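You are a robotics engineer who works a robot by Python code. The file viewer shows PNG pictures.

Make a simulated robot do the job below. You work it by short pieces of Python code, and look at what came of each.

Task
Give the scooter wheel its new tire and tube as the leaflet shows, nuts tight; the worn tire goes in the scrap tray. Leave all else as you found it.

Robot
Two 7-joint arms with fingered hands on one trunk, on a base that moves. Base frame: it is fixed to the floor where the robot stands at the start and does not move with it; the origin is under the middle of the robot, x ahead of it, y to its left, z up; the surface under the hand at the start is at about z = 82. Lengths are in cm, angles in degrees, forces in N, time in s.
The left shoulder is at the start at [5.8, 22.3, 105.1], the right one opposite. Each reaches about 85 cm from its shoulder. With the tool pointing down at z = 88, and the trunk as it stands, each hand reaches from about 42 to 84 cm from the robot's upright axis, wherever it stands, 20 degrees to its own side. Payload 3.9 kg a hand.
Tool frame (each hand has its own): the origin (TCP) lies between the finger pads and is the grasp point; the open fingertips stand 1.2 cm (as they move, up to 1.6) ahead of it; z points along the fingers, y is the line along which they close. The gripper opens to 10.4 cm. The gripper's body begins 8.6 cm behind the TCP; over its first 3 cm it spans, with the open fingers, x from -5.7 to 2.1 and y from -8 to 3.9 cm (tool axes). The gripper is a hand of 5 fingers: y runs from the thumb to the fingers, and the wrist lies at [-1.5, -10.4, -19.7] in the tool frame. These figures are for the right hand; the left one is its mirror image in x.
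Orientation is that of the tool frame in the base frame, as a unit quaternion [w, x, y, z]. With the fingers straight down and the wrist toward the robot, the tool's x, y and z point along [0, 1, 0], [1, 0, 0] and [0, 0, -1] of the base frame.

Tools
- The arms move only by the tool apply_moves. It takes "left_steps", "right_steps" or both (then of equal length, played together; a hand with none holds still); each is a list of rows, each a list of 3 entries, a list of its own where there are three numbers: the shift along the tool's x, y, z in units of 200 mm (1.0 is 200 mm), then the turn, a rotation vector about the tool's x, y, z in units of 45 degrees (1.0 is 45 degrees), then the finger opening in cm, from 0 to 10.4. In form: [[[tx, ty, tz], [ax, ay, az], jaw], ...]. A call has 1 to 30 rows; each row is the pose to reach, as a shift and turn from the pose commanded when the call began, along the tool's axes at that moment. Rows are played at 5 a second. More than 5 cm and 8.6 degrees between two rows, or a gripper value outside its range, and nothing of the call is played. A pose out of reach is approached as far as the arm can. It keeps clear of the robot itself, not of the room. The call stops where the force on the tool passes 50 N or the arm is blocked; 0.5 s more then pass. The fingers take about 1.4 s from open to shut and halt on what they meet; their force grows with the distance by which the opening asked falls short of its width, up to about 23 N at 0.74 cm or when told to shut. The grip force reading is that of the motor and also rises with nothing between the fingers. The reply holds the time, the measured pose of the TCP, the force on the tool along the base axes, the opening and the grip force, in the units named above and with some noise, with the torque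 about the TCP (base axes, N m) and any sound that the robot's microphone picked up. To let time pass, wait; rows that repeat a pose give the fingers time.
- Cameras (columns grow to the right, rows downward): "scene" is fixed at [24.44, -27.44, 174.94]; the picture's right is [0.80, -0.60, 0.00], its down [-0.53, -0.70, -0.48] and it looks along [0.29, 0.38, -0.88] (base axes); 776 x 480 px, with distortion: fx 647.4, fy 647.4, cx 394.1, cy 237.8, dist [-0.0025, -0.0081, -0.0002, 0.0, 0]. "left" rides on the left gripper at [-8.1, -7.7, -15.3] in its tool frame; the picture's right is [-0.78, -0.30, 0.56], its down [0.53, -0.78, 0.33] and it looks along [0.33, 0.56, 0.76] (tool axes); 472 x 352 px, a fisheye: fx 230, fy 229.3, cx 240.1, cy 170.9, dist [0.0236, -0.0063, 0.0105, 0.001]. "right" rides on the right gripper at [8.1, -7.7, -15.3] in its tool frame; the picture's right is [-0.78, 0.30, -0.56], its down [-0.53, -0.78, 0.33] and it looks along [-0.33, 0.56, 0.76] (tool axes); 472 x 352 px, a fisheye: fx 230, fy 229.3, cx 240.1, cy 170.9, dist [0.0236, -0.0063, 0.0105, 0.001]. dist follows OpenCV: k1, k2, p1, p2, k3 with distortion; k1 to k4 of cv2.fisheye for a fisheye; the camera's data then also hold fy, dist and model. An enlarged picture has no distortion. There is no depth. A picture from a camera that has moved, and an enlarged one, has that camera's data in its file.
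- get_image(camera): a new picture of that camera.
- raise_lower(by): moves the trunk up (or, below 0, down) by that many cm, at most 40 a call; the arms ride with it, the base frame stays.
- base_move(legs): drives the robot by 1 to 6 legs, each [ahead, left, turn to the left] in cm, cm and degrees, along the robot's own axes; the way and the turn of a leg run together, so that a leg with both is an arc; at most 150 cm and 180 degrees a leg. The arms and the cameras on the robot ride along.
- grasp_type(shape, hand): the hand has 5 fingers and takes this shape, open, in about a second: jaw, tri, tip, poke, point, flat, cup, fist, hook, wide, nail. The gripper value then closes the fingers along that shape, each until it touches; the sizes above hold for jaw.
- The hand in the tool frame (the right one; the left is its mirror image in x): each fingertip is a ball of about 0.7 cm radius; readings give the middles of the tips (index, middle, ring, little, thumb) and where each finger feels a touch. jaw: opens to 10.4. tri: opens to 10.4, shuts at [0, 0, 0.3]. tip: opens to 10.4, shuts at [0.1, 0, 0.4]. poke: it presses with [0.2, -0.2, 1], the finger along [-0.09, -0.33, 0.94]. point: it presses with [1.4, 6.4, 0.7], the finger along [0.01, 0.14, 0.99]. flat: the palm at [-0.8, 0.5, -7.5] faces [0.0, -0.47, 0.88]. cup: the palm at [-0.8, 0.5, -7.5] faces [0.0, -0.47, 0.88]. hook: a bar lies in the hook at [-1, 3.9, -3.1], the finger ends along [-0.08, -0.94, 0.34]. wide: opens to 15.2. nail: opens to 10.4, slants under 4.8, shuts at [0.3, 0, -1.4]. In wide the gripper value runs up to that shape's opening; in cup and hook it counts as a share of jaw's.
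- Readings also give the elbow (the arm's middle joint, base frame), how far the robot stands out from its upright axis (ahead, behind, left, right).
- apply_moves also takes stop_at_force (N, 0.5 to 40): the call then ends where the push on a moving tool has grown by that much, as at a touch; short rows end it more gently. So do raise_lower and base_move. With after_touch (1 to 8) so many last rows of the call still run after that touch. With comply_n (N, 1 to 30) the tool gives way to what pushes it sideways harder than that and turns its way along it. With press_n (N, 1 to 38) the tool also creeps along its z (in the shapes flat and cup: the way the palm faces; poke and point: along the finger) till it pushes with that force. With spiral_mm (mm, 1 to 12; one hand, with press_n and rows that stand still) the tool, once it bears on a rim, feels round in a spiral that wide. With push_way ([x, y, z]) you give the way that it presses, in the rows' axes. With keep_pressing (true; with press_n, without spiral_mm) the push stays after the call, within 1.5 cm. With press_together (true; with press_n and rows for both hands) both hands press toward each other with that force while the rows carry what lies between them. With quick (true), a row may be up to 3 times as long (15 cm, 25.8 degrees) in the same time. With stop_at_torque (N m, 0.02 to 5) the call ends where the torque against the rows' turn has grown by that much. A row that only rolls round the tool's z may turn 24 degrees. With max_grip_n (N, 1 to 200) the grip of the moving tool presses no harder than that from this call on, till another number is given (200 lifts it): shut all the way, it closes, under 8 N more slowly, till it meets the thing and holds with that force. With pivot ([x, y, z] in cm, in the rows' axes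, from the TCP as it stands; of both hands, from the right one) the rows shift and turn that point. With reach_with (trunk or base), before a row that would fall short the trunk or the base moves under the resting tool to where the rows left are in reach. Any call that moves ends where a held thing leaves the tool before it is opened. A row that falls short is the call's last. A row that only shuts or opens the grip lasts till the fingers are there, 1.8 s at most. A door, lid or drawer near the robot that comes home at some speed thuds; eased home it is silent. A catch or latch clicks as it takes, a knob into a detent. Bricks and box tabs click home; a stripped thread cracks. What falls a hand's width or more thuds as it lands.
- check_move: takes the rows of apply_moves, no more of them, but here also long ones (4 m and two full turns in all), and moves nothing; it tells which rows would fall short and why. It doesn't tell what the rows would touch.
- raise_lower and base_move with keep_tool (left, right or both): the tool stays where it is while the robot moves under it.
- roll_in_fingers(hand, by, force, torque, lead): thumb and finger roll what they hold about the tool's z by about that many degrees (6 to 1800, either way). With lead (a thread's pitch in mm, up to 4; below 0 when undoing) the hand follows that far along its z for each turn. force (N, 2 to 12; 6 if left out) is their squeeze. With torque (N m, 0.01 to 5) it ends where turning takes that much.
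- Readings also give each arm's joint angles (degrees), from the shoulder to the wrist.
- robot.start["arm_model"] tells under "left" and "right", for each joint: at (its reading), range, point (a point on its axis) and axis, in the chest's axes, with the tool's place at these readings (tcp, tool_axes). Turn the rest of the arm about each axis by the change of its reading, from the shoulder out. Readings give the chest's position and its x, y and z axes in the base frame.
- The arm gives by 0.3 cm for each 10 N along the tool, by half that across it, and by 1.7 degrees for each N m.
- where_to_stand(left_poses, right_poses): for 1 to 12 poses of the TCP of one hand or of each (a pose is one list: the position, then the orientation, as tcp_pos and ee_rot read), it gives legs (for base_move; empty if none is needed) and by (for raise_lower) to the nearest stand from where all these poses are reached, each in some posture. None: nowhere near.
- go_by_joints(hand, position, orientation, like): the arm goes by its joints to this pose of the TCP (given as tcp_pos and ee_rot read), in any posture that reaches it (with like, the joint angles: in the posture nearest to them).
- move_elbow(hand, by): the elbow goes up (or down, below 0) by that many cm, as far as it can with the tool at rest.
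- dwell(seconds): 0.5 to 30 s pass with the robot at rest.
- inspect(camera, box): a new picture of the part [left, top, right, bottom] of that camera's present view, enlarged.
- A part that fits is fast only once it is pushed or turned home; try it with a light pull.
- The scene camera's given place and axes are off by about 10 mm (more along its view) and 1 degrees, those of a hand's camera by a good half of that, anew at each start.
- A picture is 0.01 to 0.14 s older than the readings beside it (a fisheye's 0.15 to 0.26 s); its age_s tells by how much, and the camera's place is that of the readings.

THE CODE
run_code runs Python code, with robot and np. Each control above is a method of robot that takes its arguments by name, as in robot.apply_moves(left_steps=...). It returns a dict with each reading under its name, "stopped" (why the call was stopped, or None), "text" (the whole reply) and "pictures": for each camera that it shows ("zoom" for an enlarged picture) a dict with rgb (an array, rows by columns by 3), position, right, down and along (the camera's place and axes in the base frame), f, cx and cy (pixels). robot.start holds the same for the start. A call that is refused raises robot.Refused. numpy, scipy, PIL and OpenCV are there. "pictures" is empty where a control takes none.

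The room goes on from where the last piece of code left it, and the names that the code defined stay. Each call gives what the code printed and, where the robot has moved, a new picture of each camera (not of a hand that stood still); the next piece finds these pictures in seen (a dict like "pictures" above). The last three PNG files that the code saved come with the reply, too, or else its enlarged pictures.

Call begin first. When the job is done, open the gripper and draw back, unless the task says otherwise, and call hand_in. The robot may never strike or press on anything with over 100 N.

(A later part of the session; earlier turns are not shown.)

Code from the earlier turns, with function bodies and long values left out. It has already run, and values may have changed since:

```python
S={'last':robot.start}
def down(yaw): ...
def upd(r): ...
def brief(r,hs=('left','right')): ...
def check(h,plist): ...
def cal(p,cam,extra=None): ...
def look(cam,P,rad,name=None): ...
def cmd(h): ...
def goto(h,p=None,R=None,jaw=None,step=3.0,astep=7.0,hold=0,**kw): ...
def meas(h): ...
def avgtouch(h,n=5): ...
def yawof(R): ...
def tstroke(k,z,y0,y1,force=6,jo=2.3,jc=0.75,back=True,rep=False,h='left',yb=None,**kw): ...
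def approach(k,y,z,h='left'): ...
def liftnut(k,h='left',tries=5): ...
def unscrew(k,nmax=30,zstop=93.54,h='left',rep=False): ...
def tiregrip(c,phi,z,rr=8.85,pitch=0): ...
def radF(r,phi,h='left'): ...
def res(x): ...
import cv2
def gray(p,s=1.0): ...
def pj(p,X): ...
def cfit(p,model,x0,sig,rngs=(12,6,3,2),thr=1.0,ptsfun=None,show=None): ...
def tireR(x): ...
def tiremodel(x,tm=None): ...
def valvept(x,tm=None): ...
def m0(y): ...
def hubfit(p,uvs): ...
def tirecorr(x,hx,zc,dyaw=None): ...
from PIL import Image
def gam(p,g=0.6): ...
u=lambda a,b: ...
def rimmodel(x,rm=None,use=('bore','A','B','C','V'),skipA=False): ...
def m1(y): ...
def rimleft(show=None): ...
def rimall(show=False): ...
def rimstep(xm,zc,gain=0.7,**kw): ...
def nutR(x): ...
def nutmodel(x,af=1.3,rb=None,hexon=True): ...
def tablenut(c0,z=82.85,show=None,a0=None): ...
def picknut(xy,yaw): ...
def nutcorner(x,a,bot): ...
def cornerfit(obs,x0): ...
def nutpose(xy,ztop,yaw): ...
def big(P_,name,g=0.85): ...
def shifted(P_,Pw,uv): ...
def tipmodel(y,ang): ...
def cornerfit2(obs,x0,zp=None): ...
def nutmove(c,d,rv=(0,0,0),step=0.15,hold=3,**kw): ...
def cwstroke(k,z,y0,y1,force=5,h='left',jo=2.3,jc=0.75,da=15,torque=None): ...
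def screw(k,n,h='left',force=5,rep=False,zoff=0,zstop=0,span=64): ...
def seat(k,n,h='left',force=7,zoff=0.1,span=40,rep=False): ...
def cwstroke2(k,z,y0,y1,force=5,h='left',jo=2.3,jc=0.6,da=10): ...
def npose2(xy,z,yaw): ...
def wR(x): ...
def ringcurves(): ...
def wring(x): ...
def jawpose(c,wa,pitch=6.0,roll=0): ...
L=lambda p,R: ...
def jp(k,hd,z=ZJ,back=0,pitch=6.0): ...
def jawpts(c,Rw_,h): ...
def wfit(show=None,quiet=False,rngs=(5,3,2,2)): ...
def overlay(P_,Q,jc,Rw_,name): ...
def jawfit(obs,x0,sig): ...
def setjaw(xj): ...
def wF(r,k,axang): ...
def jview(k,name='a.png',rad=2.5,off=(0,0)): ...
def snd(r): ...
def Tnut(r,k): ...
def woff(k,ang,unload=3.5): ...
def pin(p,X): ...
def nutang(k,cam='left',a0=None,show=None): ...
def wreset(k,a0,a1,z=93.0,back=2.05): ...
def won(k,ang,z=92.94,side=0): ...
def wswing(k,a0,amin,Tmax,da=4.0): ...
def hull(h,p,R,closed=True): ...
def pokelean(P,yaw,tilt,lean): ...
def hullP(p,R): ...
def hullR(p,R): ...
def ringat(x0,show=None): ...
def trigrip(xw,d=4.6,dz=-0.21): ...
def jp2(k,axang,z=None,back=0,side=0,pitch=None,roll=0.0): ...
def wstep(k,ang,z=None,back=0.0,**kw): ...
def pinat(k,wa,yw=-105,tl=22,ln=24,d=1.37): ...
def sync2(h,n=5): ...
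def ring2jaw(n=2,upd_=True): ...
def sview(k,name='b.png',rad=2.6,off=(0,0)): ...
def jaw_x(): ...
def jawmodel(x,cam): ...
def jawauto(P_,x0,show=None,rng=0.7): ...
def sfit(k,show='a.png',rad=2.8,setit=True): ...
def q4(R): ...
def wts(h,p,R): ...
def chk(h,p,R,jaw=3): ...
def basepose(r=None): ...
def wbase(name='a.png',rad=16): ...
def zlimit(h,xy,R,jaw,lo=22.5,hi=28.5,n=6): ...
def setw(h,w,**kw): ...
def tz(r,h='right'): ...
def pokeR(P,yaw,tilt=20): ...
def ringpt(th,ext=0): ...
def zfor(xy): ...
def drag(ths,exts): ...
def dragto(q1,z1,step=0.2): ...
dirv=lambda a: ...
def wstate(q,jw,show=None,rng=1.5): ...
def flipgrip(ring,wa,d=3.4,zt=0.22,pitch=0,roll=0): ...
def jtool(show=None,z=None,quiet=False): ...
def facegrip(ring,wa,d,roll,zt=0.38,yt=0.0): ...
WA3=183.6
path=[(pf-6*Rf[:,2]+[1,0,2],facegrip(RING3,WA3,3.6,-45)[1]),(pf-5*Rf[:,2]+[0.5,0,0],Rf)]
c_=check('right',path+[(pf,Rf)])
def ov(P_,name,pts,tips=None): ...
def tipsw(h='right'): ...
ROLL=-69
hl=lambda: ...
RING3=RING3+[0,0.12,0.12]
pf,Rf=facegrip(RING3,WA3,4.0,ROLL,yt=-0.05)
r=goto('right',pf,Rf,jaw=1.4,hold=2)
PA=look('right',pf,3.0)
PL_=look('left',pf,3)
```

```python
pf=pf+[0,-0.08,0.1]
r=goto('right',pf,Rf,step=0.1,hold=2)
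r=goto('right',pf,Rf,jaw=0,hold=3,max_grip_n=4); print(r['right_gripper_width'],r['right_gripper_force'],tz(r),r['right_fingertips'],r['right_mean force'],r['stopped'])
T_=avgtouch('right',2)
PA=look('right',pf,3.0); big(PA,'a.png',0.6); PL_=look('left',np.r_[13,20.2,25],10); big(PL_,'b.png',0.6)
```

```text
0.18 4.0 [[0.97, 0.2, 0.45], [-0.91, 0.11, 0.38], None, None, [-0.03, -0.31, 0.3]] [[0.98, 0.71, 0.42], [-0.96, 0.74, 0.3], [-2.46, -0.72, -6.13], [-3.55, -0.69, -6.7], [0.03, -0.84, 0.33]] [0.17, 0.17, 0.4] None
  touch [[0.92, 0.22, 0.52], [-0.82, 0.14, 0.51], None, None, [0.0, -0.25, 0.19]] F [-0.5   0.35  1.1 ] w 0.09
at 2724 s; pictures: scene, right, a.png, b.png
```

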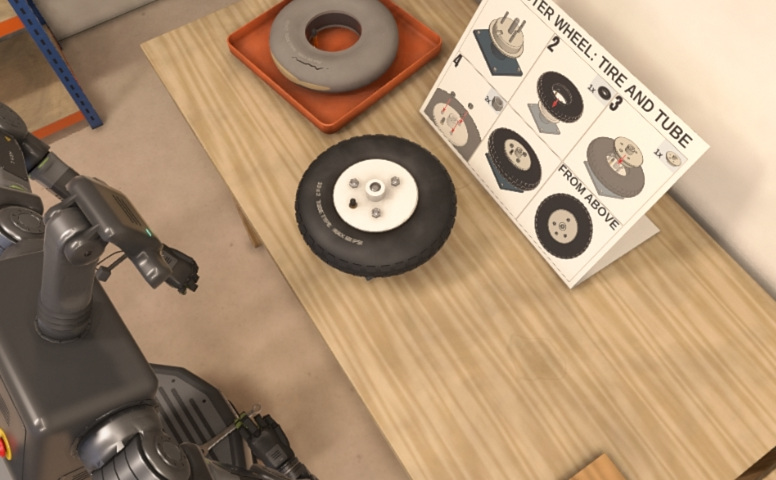

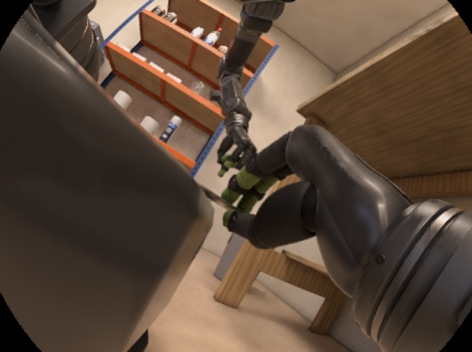

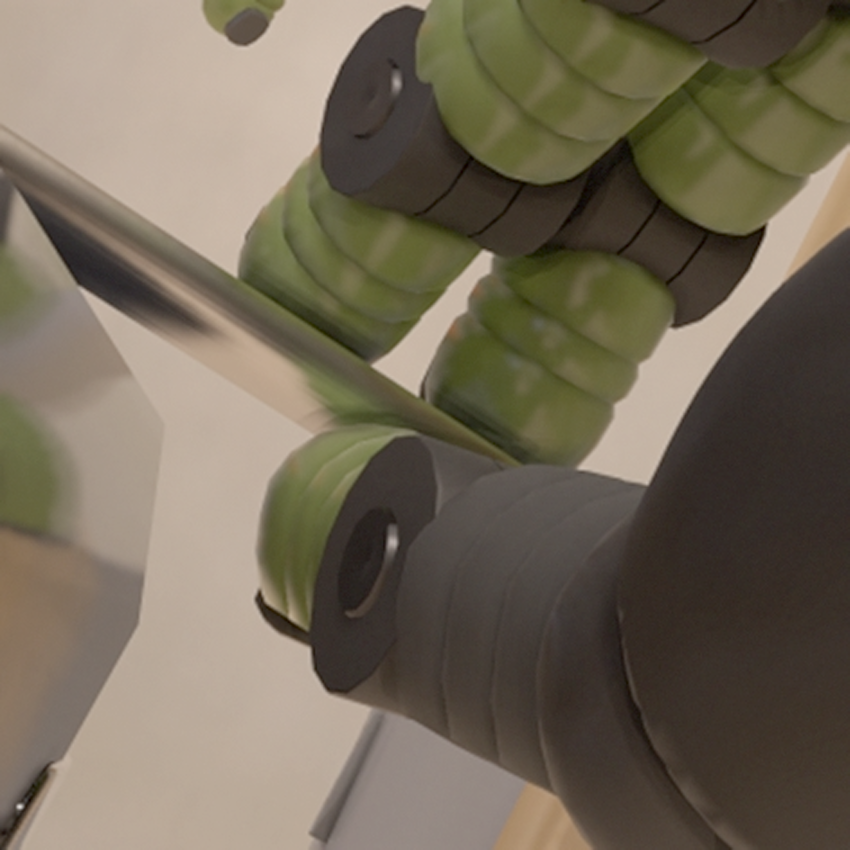

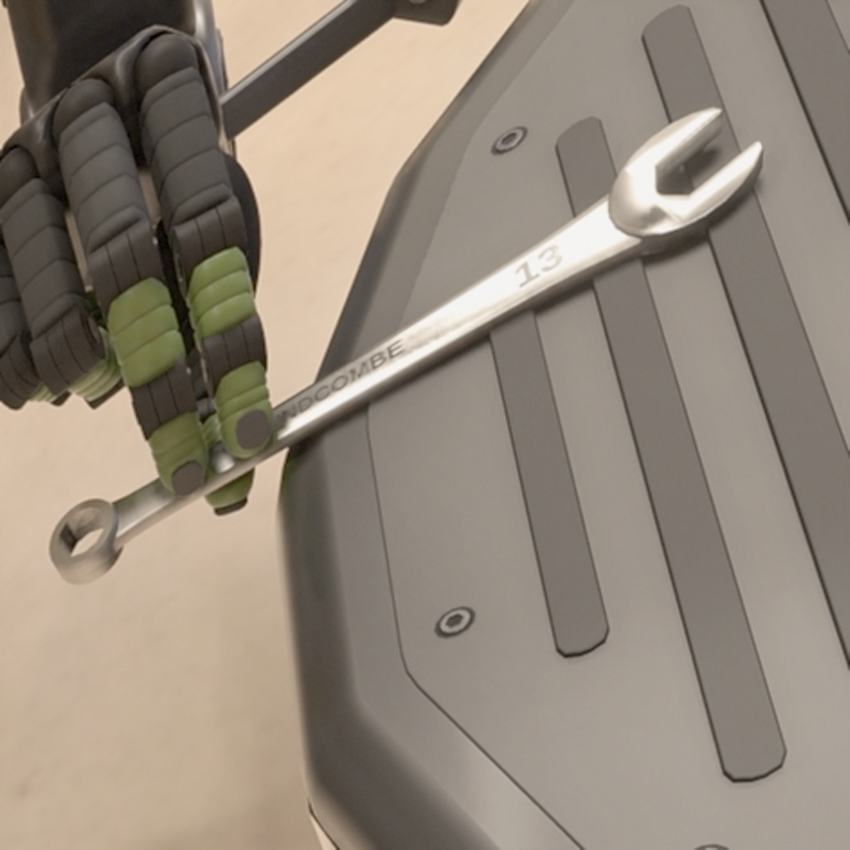

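```python
r=goto('right',pf,Rf,jaw=0,hold=1,max_grip_n=8); print(r['right_gripper_width'],r['right_gripper_force'],tz(r),r['right_fingertips'])
r=goto('right',pf+[0,0,1.2],Rf,step=0.3,hold=0); print(tz(r),r['stopped'])
r=goto('right',pf+[0,0,1.2],Rf,jaw=0,hold=1,max_grip_n=12); print(r['right_gripper_width'],r['right_gripper_force'],tz(r),r['right_fingertips'])
def okgrip(r):
    t=r.get('right_touch'); return (not r['stopped']) and t and t[4] is not None and abs(t[4][2]-0.33)<0.3
if okgrip(r):
    Rf2=facegrip(RING3,WA3,4.0,-55)[1]
    r=goto('right',pf+[-3.5,0,4.0],Rf2,step=0.6,astep=2.5,hold=1); print(tz(r),r['stopped'])
    sync2('right'); pm,Rm=cmd('right')
    F0=look('right',pm+Rm@np.array([4,0,0.4]),8)
    for i in range(4): T_=avgtouch('right',6)
    F1=look('right',pm+Rm@np.array([4,0,0.4]),8)
    Image.fromarray(cv2.resize(np.dstack([gam(F0,0.6)[...,1],gam(F1,0.6)[...,1],gam(F1,0.6)[...,1]]),None,fx=1.8,fy=1.8,interpolation=cv2.INTER_CUBIC)).save('a.png')
PL_=look('left',np.r_[10,20.2,28],10); big(PL_,'b.png',0.6)
```

```text
0.0 7.8 [[0.86, 0.25, 0.47], [-0.92, 0.13, 0.37], None, None, [-0.06, -0.39, 0.18]] [[0.98, 0.71, 0.42], [-0.86, 0.7, 0.33], [-2.52, -0.5, -6.37], [-3.72, -0.55, -6.92], [0.03, -0.84, 0.33]]
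[[0.75, 0.04, 0.44], [-1.03, 0.2, 0.46], None, None, [-0.01, -0.31, 0.26]] None
0.03 11.3 [[0.95, 0.13, 0.37], [-0.93, 0.26, 0.38], None, None, [0.0, -0.32, 0.24]] [[0.91, 0.52, 0.47], [-0.93, 0.65, 0.26], [-2.48, -0.36, -6.48], [-3.72, -0.55, -6.92], [-0.09, -0.78, 0.32]]
[[0.81, -0.02, 0.39], [-0.88, 0.19, 0.38], None, None, [0.02, -0.45, 0.29]] None
  touch [[0.84, 0.03, 0.38], [-0.9, 0.19, 0.4], None, None, [0.04, -0.37, 0.33]] F [ 0.067 -0.033 -0.55 ] w 0.03
  touch [[0.8, 0.02, 0.4], [-0.89, 0.08, 0.39], None, None, [0.04, -0.37, 0.3]] F [-0.067  0.117 -0.933] w 0.03
  touch [[0.82, 0.0, 0.4], [-0.88, 0.16, 0.41], None, None, [0.0, -0.4, 0.3]] F [-0.417 -0.    -0.817] w 0.03
  touch [[0.79, 0.06, 0.39], [-0.85, 0.19, 0.42], None, None, [-0.02, -0.31, 0.4]] F [-0.267 -0.067 -0.633] w 0.03
at 2742 s; pictures: scene, right, a.png, b.png
```

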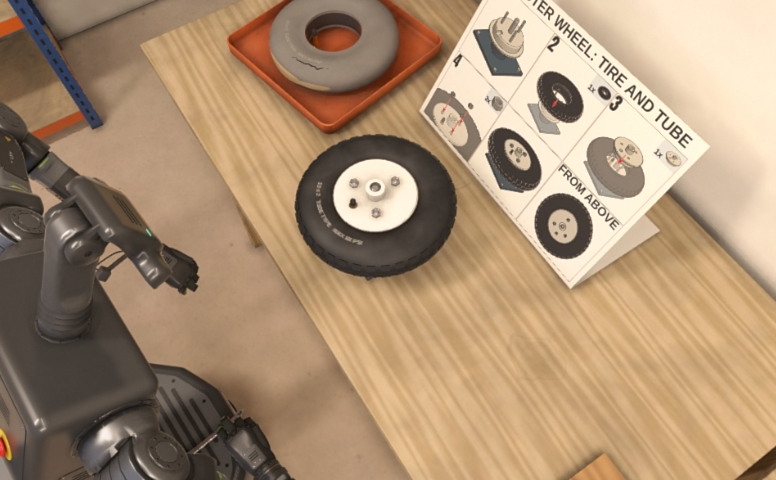

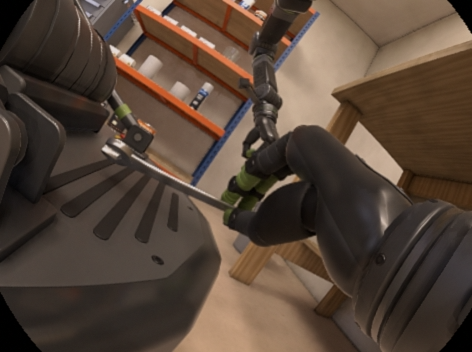

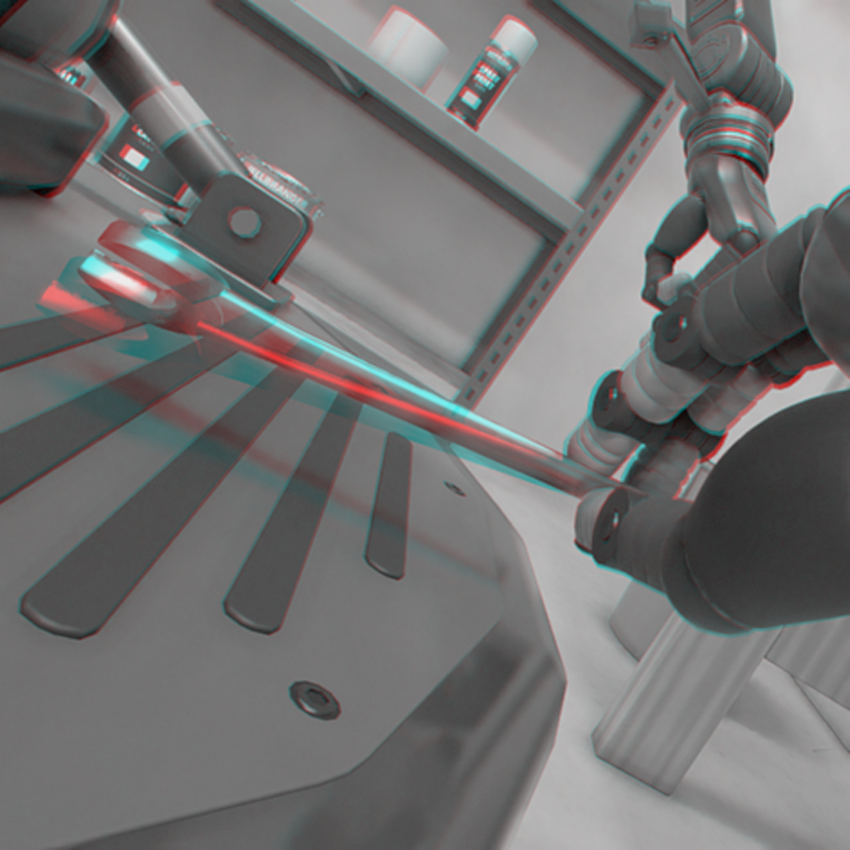

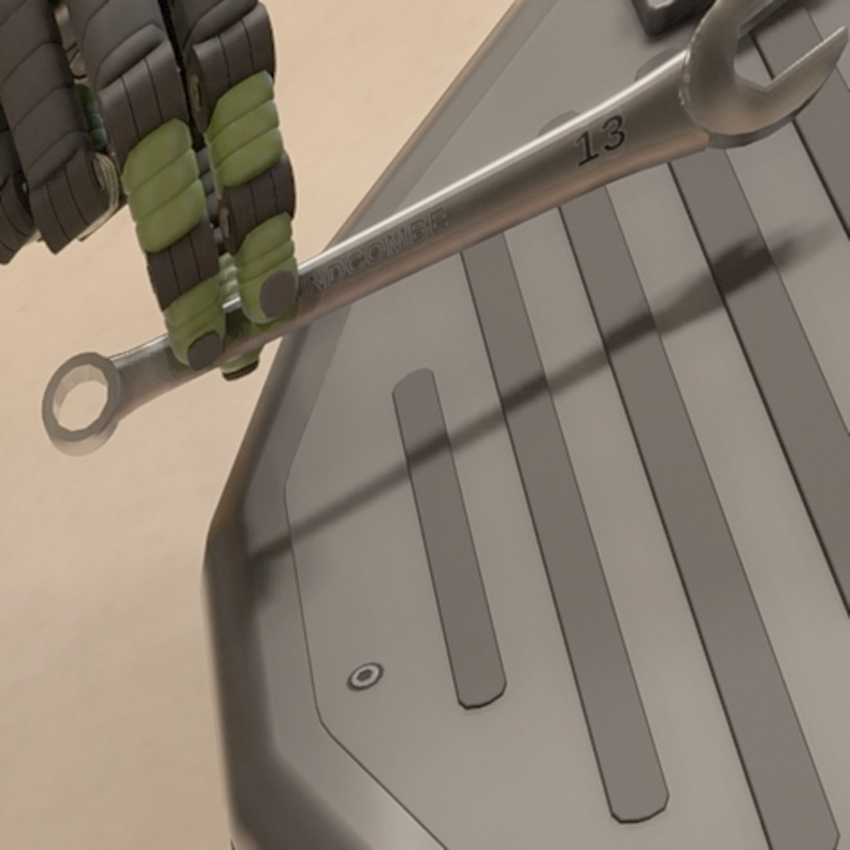

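```python
p,R=cmd('right')
Rc=facegrip(RING3,WA3,4.0,-92)[1]
for z in (36,39,42,46): print(z,chk('right',[p[0]+0.5,p[1],z],Rc,0)[:60])
zz_=[z for z in (36,39,42,46) if chk('right',[p[0]+0.5,p[1],z],Rc,0)=='OK'][0]+1
r=goto('right',[p[0]+0.5,p[1],zz_],Rc,step=0.9,astep=4,hold=1); print(tz(r),r['stopped']); brief(r,('right',))
sync2('right'); pm,Rm=cmd('right')
def wpic(): 
    return cal(robot.inspect(camera='right',box=[70,110,270,260])['pictures']['zoom'],'right')
def cmp2(F0,F1,name): Image.fromarray(cv2.resize(np.dstack([gam(F0,0.6)[...,1],gam(F1,0.6)[...,1],gam(F1,0.6)[...,1]]),None,fx=1.8,fy=1.8,interpolation=cv2.INTER_CUBIC)).save(name)
F0=wpic()
for i in range(2): T_=avgtouch('right',8)
F1=wpic(); cmp2(F0,F1,'a.png')
PL_=look('left',pm+[-3.5,0,0],10); big(PL_,'b.png',0.6)
```

```text
36 OK
39 OK
42 OK
46 OK
[[0.74, 0.05, 0.44], [-0.87, 0.31, 0.38], None, None, [0.04, -0.27, 0.37]] None
right pos [13.66 19.9  36.97] z [-0.062  0.997  0.034] yaw -83.5 F [1.2, 0.3, -0.3] T [0.01, -0.02, -0.01] w 0.03 gf 11.8 J [52.0, 24.8, -116.7, 51.0, 23.0, 107.7, 1.4]
t 2744.1 stopped None ['right_touch: [[0.74, 0.05, 0.44], [-0.87, 0.31, 0.38], -, -, [0.04, -0.27, 0.37]]']
  touch [[0.8, 0.0, 0.4], [-0.89, 0.19, 0.39], None, None, [-0.02, -0.29, 0.34]] F [-0.325 -0.1   -0.9  ] w 0.03
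  touch [[0.82, -0.0, 0.39], [-0.9, 0.22, 0.42], None, None, [0.01, -0.3, 0.3]] F [ 0.075  0.2   -0.738] w 0.03
at 2752 s; pictures: scene, right, a.png, b.png
```

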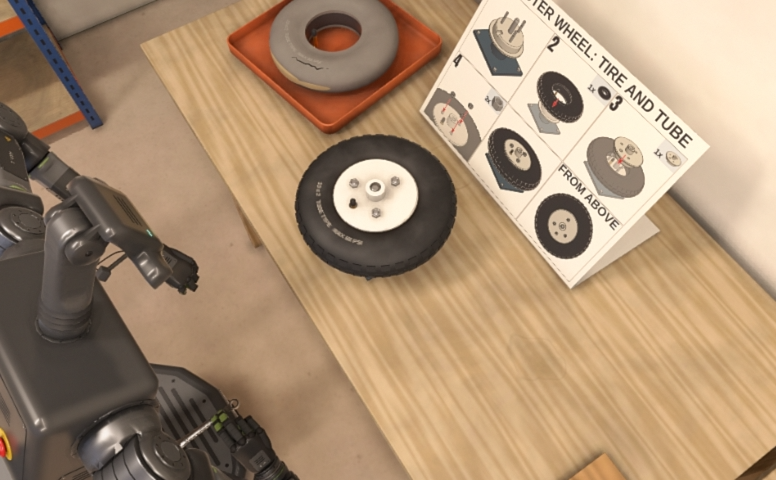

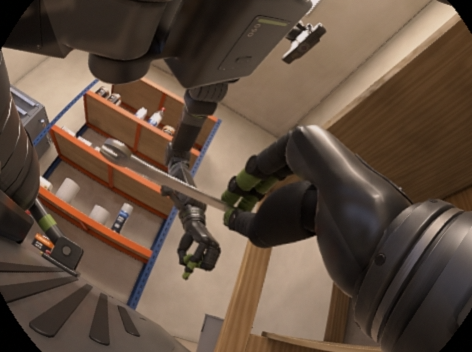

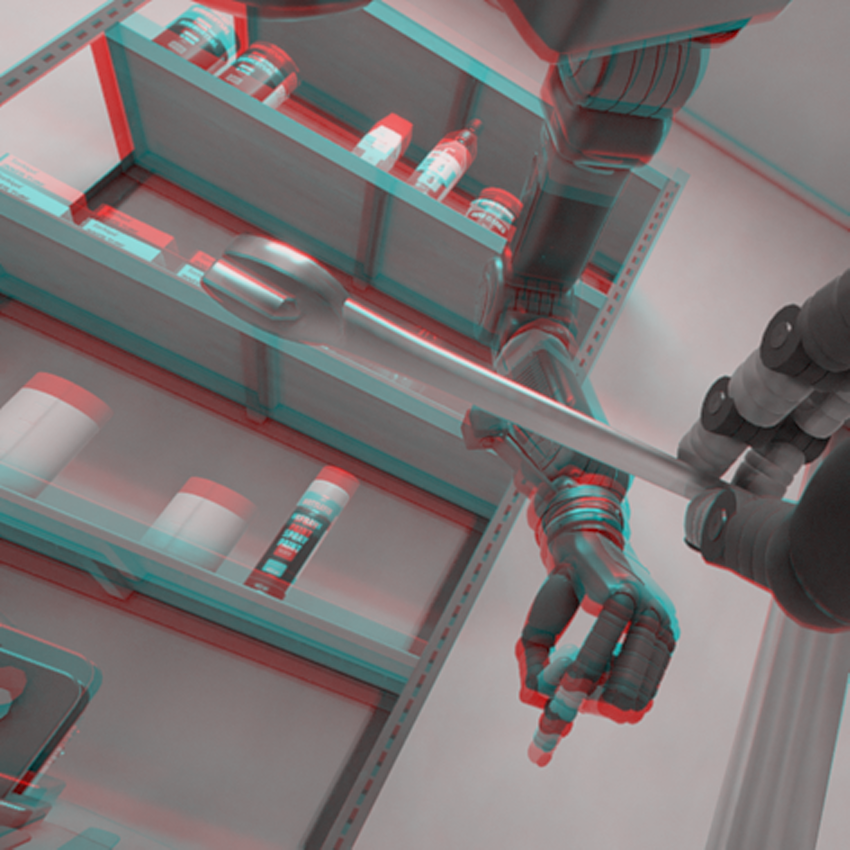

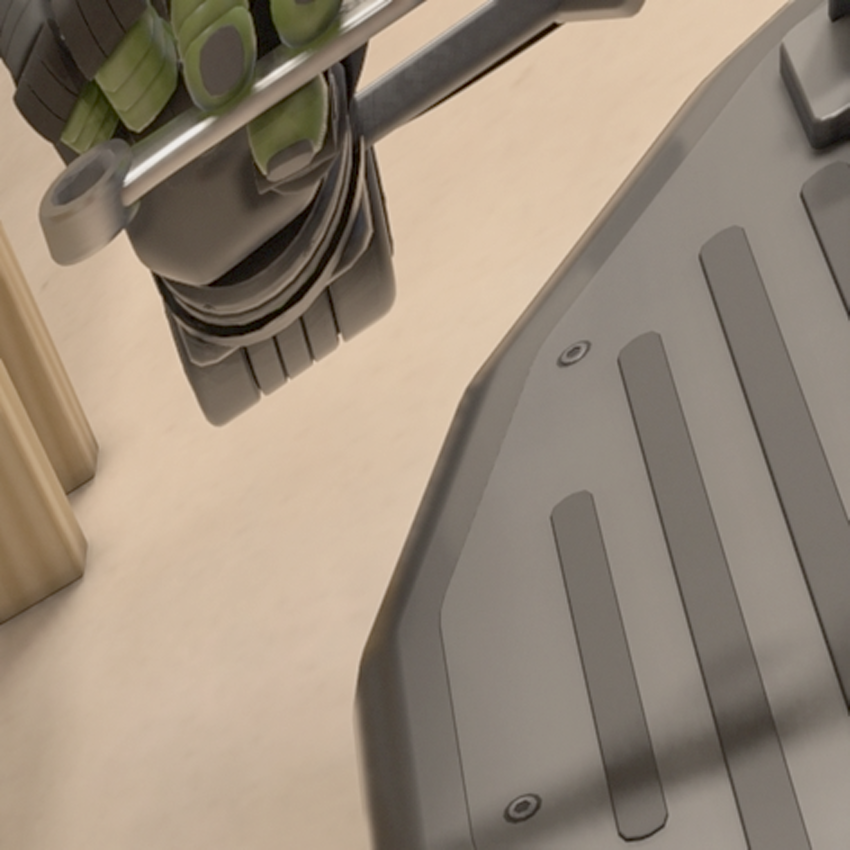

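```python
p,R=cmd('right')
print(chk('right',p+[7,0,7],Rc,0))
r=goto('right',p+[7,0,7],Rc,step=1.0,hold=1); print(tz(r),r['stopped'])
for by in (19,19):
    r=upd(robot.raise_lower(by=by,stop_at_force=8)); print(tz(r),r['stopped'],r['right_tcp_pos'],r['left_tcp_pos'],r['right_elbow'],r['left_elbow'],r['stands out'],r['trunk travel left (down, up)'])
    if not okgrip(r): break
sync2('right'); sync2('left'); brief(r)
F2=wpic(); cmp2(F1,F2,'a.png')
```

```text
OK
[[0.78, 0.08, 0.39], [-0.91, 0.15, 0.39], None, None, [-0.02, -0.4, 0.26]] None
[[0.83, 0.0, 0.32], [-0.94, 0.18, 0.32], None, None, [-0.1, -0.35, 0.3]] None [20.78, 20.1, 63.0] [21.87, 52.08, 52.96] [8.81, -2.75, 78.1] [10.67, 75.76, 98.9] [38.9, 41.7, 57.6, 34.7] [-19.5, 19.6]
[[0.83, 0.03, 0.42], [-1.06, 0.24, 0.24], None, None, [-0.01, -0.35, 0.29]] None [20.79, 20.19, 63.4] [21.89, 52.22, 53.38] [8.24, -2.39, 78.24] [10.44, 75.56, 99.17] [38.9, 41.5, 57.6, 34.6] [-20.0, 19.2]
left pos [21.89 52.22 53.38] z [-0.004 -0.001 -1.   ] yaw -65.0 F [0.1, 0.0, -0.7] T [0.0, 0.0, -0.02] w 0.0 gf 0.1 J [73.5, 59.4, -132.4, 98.1, 46.8, 3.8, 5.9]
right pos [20.79 20.19 63.4 ] z [-0.071  0.997  0.033] yaw -83.0 F [0.2, 0.4, -0.8] T [0.0, -0.02, 0.02] w 0.03 gf 11.9 J [31.4, 13.4, -71.2, 24.2, -0.4, 115.4, 35.6]
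t 2768.2 stopped None ['right_touch: [[0.83, 0.03, 0.42], [-1.06, 0.24, 0.24], -, -, [-0.01, -0.35, 0.29]]']
at 2768 s; pictures: scene, right, left, a.png
```

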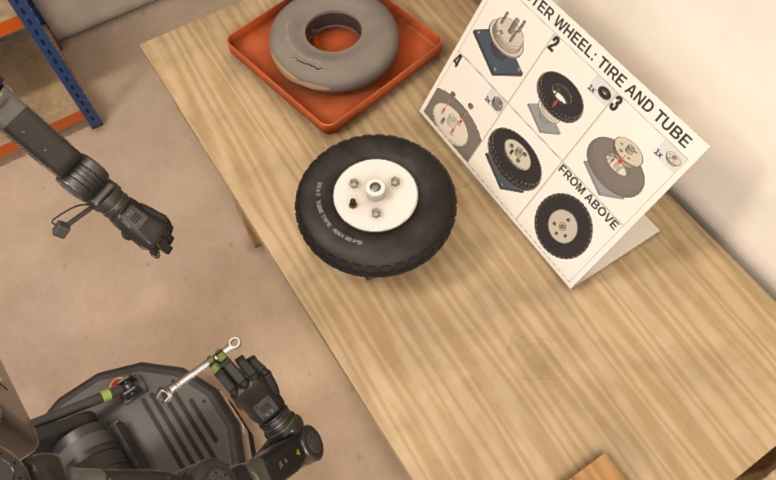

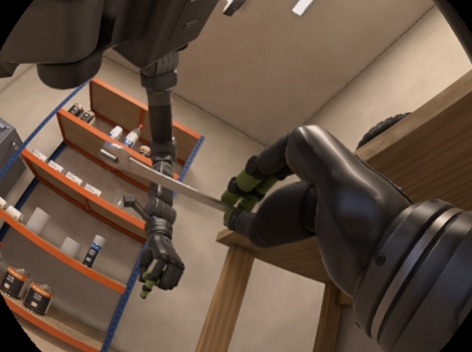

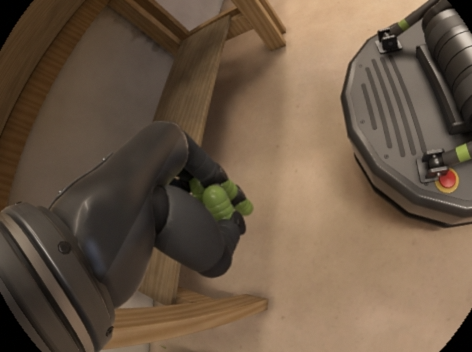

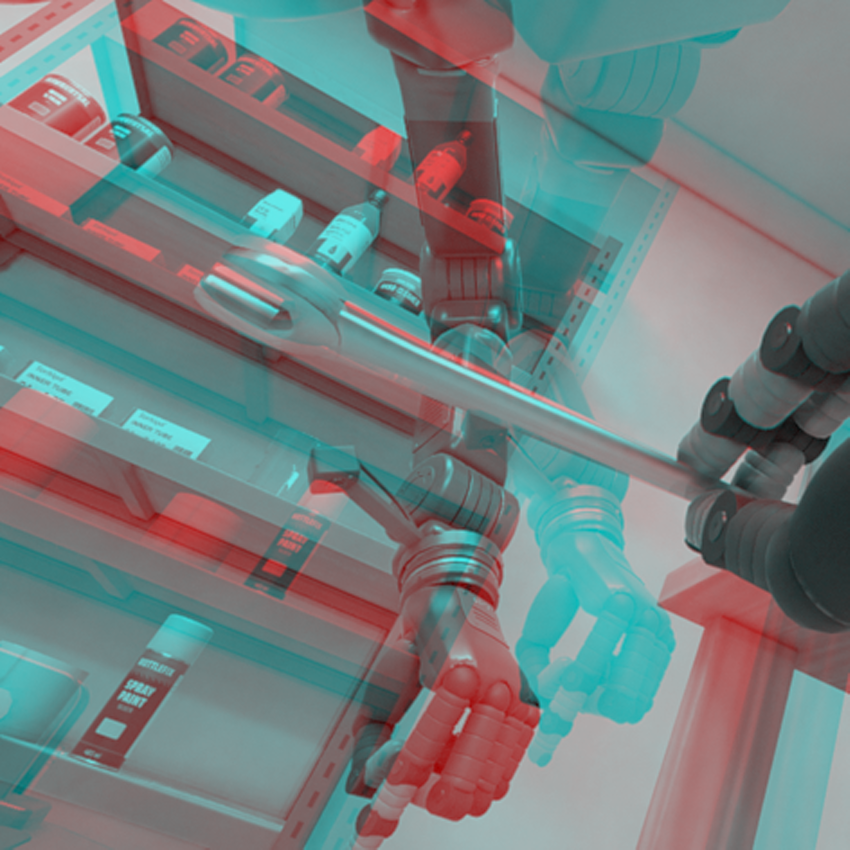

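```python
p,R=cmd('right')
c_=check('right',[([21.5,18,72],Rc),([22,16,82],Rc)])
if 'every row' in c_['text']:
    r=goto('right',[22,16,82],Rc,step=1.2,hold=1,stop_at_force=None) if False else goto('right',[22,16,82],Rc,step=1.2,hold=1)
    print(tz(r),r['stopped'],r['right_elbow'],r['right_joint angles'],r['stands out'])
    r=goto('left',[20,54,80],down(-45),step=3,hold=0); print(r['left_elbow'],r['stands out'])
    r=upd(robot.raise_lower(by=17,stop_at_force=8)); print(tz(r),r['stopped'],r['right_tcp_pos'],r['left_tcp_pos'],r['right_elbow'],r['left_elbow'],r['stands out'],r['trunk travel left (down, up)'])
    sync2('right'); sync2('left'); brief(r)
    F2=wpic(); cmp2(F1,F2,'a.png')
```

```text
every row is in reach
right fingertips at the last pose, as now bent (base frame): [[21.0, 16.2, 82.6], [22.8, 16.2, 82.7], [24.8, 9.5, 81.4], [26.0, 9.1, 81.3], [21.9, 16.2, 81.2]]
[[0.83, 0.0, 0.3], [-0.86, 0.18, 0.27], None, None, [-0.06, -0.43, 0.29]] None [4.47, -19.71, 86.63] [30.1, 47.9, -65.3, 88.9, 8.3, 82.4, 43.8] [40.0, 41.5, 57.5, 53.1]
[-9.02, 80.51, 107.05] [39.9, 41.6, 61.9, 53.1]
[[0.8, -0.02, 0.46], [-0.87, 0.15, 0.38], None, None, [-0.05, -0.32, 0.3]] None [21.93, 16.06, 99.0] [20.01, 53.88, 96.83] [1.3, -16.99, 101.64] [-7.89, 81.01, 125.97] [39.8, 32.2, 62.0, 50.6] [-37.0, 2.2]
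left pos [20.01 53.88 96.83] z [ 0.     0.004 -1.   ] yaw -45.3 F [-0.2, -0.5, 1.0] T [0.0, 0.0, -0.02] w 0.0 gf 0.0 J [48.9, 93.0, -70.1, 134.9, 76.6, -36.9, -1.4]
right pos [21.93 16.06 99.  ] z [-0.052  0.998  0.032] yaw -91.0 F [0.1, 0.0, -0.4] T [0.0, 0.0, 0.01] w 0.0 gf 11.9 J [20.9, 41.4, -55.1, 80.9, 2.4, 84.3, 52.1]
t 2785.9 stopped None ['right_touch: [[0.8, -0.02, 0.46], [-0.87, 0.15, 0.38], -, -, [-0.05, -0.32, 0.3]]']
at 2786 s; pictures: scene, right, left, a.png
```

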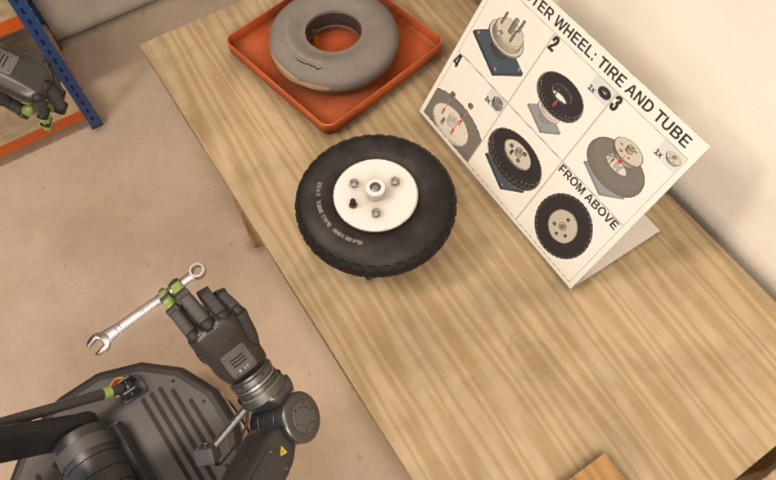

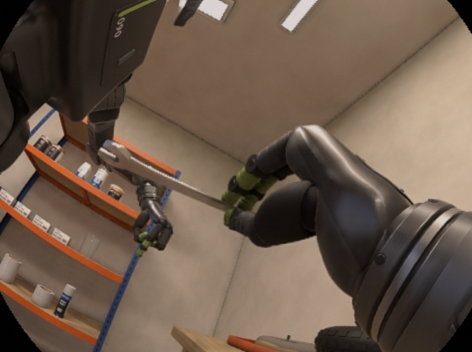

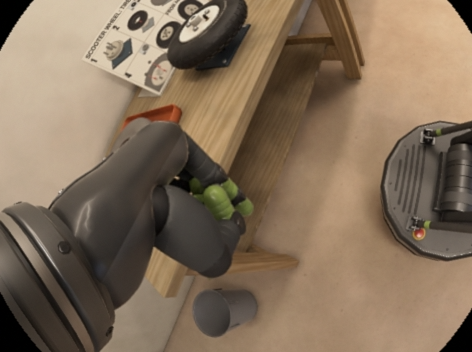

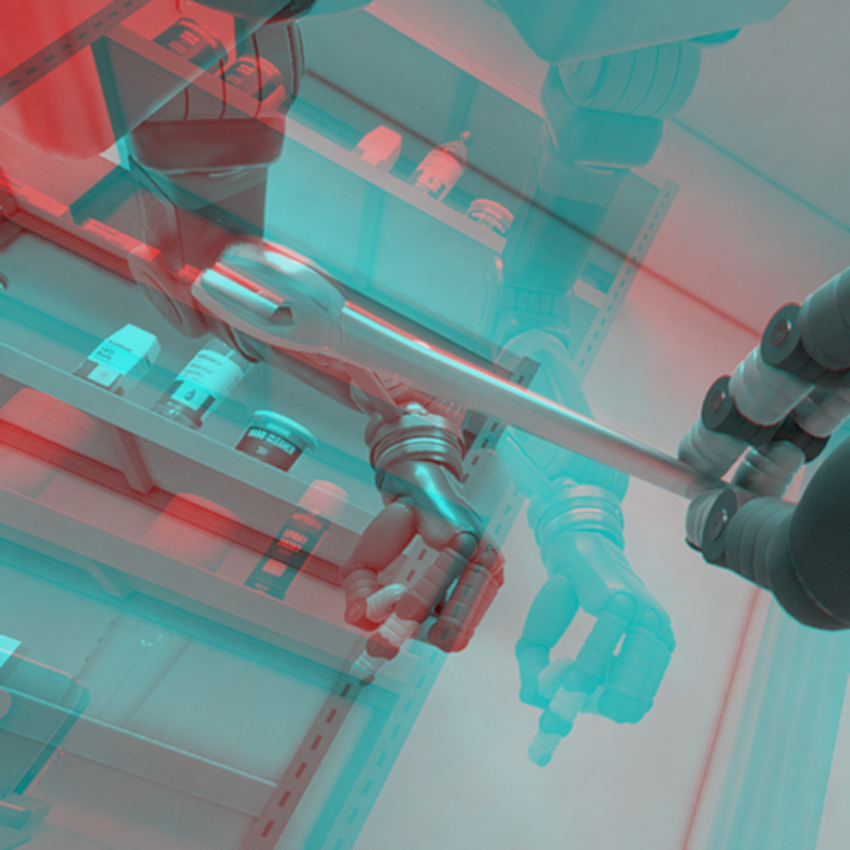

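```python
Rc=facegrip(RING3,176,4.0,-90)[1]
c_=check('right',[([24,12,106],Rc)])
r=goto('right',[24,12,106],Rc,step=1.0,astep=2,hold=1); print(tz(r),r['stopped'],r['right_elbow'],r['right_joint angles'])
r=goto('left',[24,56,110],down(-55),hold=0); print(r['left_elbow'],r['stands out'])
r=upd(robot.base_move(legs=[[18,-30,0]],stop_at_force=10)); print(basepose(),r['stopped'],tz(r))
sync2('right'); sync2('left'); brief(r)
F2=wpic(); cmp2(F1,F2,'a.png')
HS_=look('scene',[46,-34.5,84],12); big(HS_,'b.png')
```

```text
every row is in reach
right fingertips at the last pose, as now bent (base frame): [[23.1, 12.3, 106.5], [24.9, 12.3, 106.7], [26.1, 5.3, 105.6], [27.2, 4.7, 105.5], [24.0, 12.3, 105.2]]
[[0.89, -0.01, 0.34], [-1.03, 0.29, 0.37], None, None, [0.04, -0.31, 0.39]] None [-0.7, -21.6, 106.28] [19.7, 52.8, -48.5, 94.0, 9.1, 74.6, 53.2]
[-6.51, 81.0, 125.15] [40.4, 32.2, 61.8, 55.3]
[ 7.87 -4.37 -0.3 ] None [[0.7, -0.01, 0.43], [-1.04, 0.19, 0.34], None, None, [0.01, -0.33, 0.28]]
left pos [ 42.21  26.01 110.11] z [-0.002 -0.007 -1.   ] yaw -55.0 F [0.9, 0.8, 0.2] T [-0.01, 0.0, 0.0] w 0.0 gf 0.0 J [61.9, 89.2, -52.4, 123.5, 108.6, -63.3, -22.4]
right pos [ 42.08 -18.19 105.94] z [ 0.068  0.998 -0.004] yaw 121.7 F [-0.5, 0.6, -0.5] T [-0.03, -0.01, 0.02] w 0.0 gf 12.3 J [19.8, 52.8, -48.5, 94.0, 9.1, 74.5, 53.2]
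t 2797.9 stopped None ['right_touch: [[0.7, -0.01, 0.43], [-1.04, 0.19, 0.34], -, -, [0.01, -0.33, 0.28]]']
at 2798 s; pictures: scene, right, left, a.png, b.png
```

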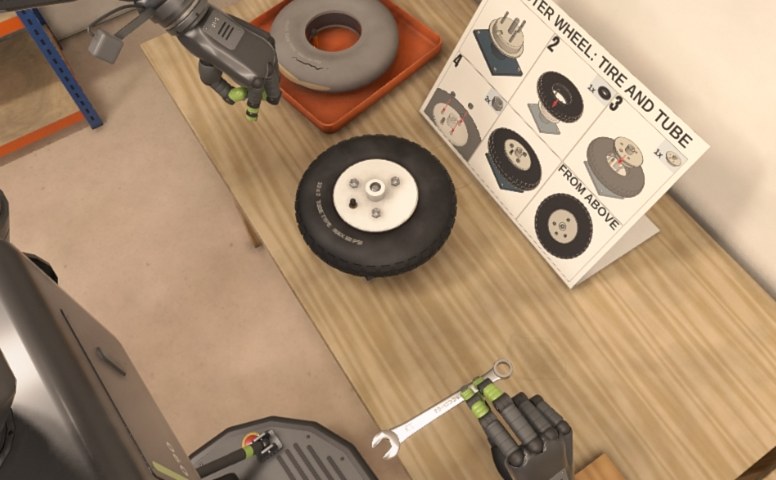

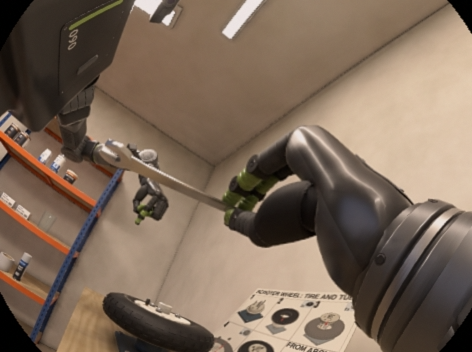

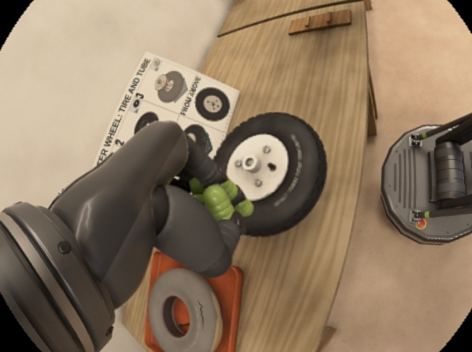

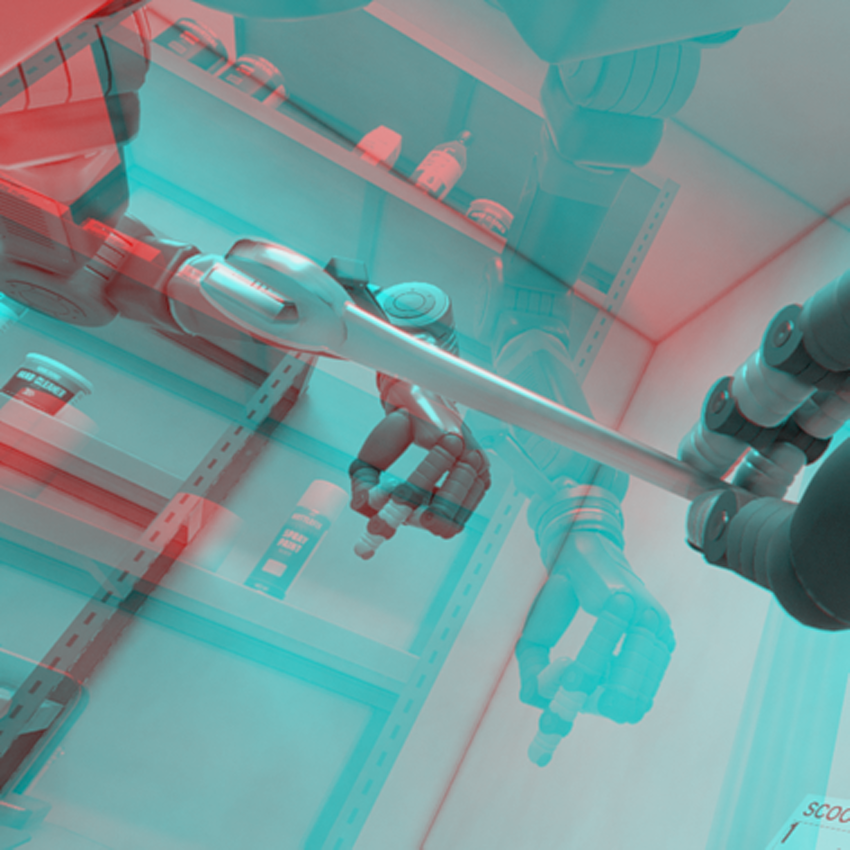

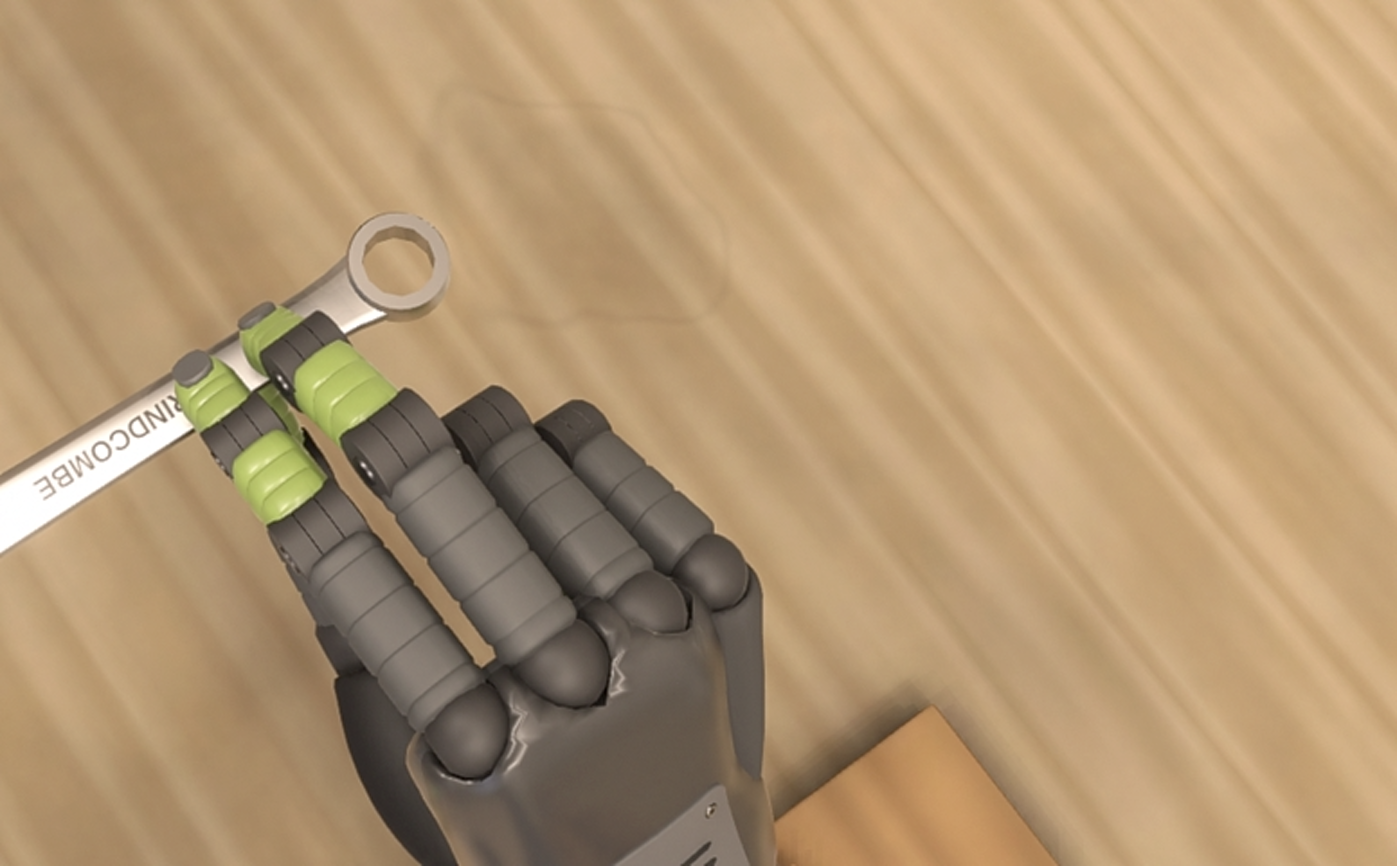

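```python
r=goto('right',[52,-18,104],Rc,step=1.0,hold=1); print(tz(r),r['stopped'],r['right_elbow'])
r=goto('left',[52,5,108],down(-85),hold=2); brief(r,('left',))
sync2('right'); sync2('left'); pm,Rm=cmd('right')
SW=look('scene',pm+[-3.5,0,0],10); big(SW,'a.png'); LW_=look('left',pm+[-3.5,0,0],10); big(LW_,'b.png'); LH=look('left',[46,-35,84],13); big(LH,'c.png')
```

```text
[[0.77, -0.02, 0.42], [-0.89, 0.18, 0.43], None, None, [0.04, -0.3, 0.35]] None [24.66, -45.89, 103.67]
left pos [ 51.98   5.15 107.87] z [-0.     0.002 -1.   ] yaw -85.1 F [-0.4, -0.3, 0.4] T [0.03, 0.0, 0.04] w 0.0 gf 0.2 J [71.3, 40.3, -59.6, 100.7, 96.6, -77.4, -29.1]
t 2803.9 stopped None ['right_touch: [[0.71, -0.04, 0.41], [-0.92, 0.25, 0.24], -, -, [0.0, -0.28, 0.4]]']
at 2804 s; pictures: scene, right, left, a.png, b.png, c.png
```

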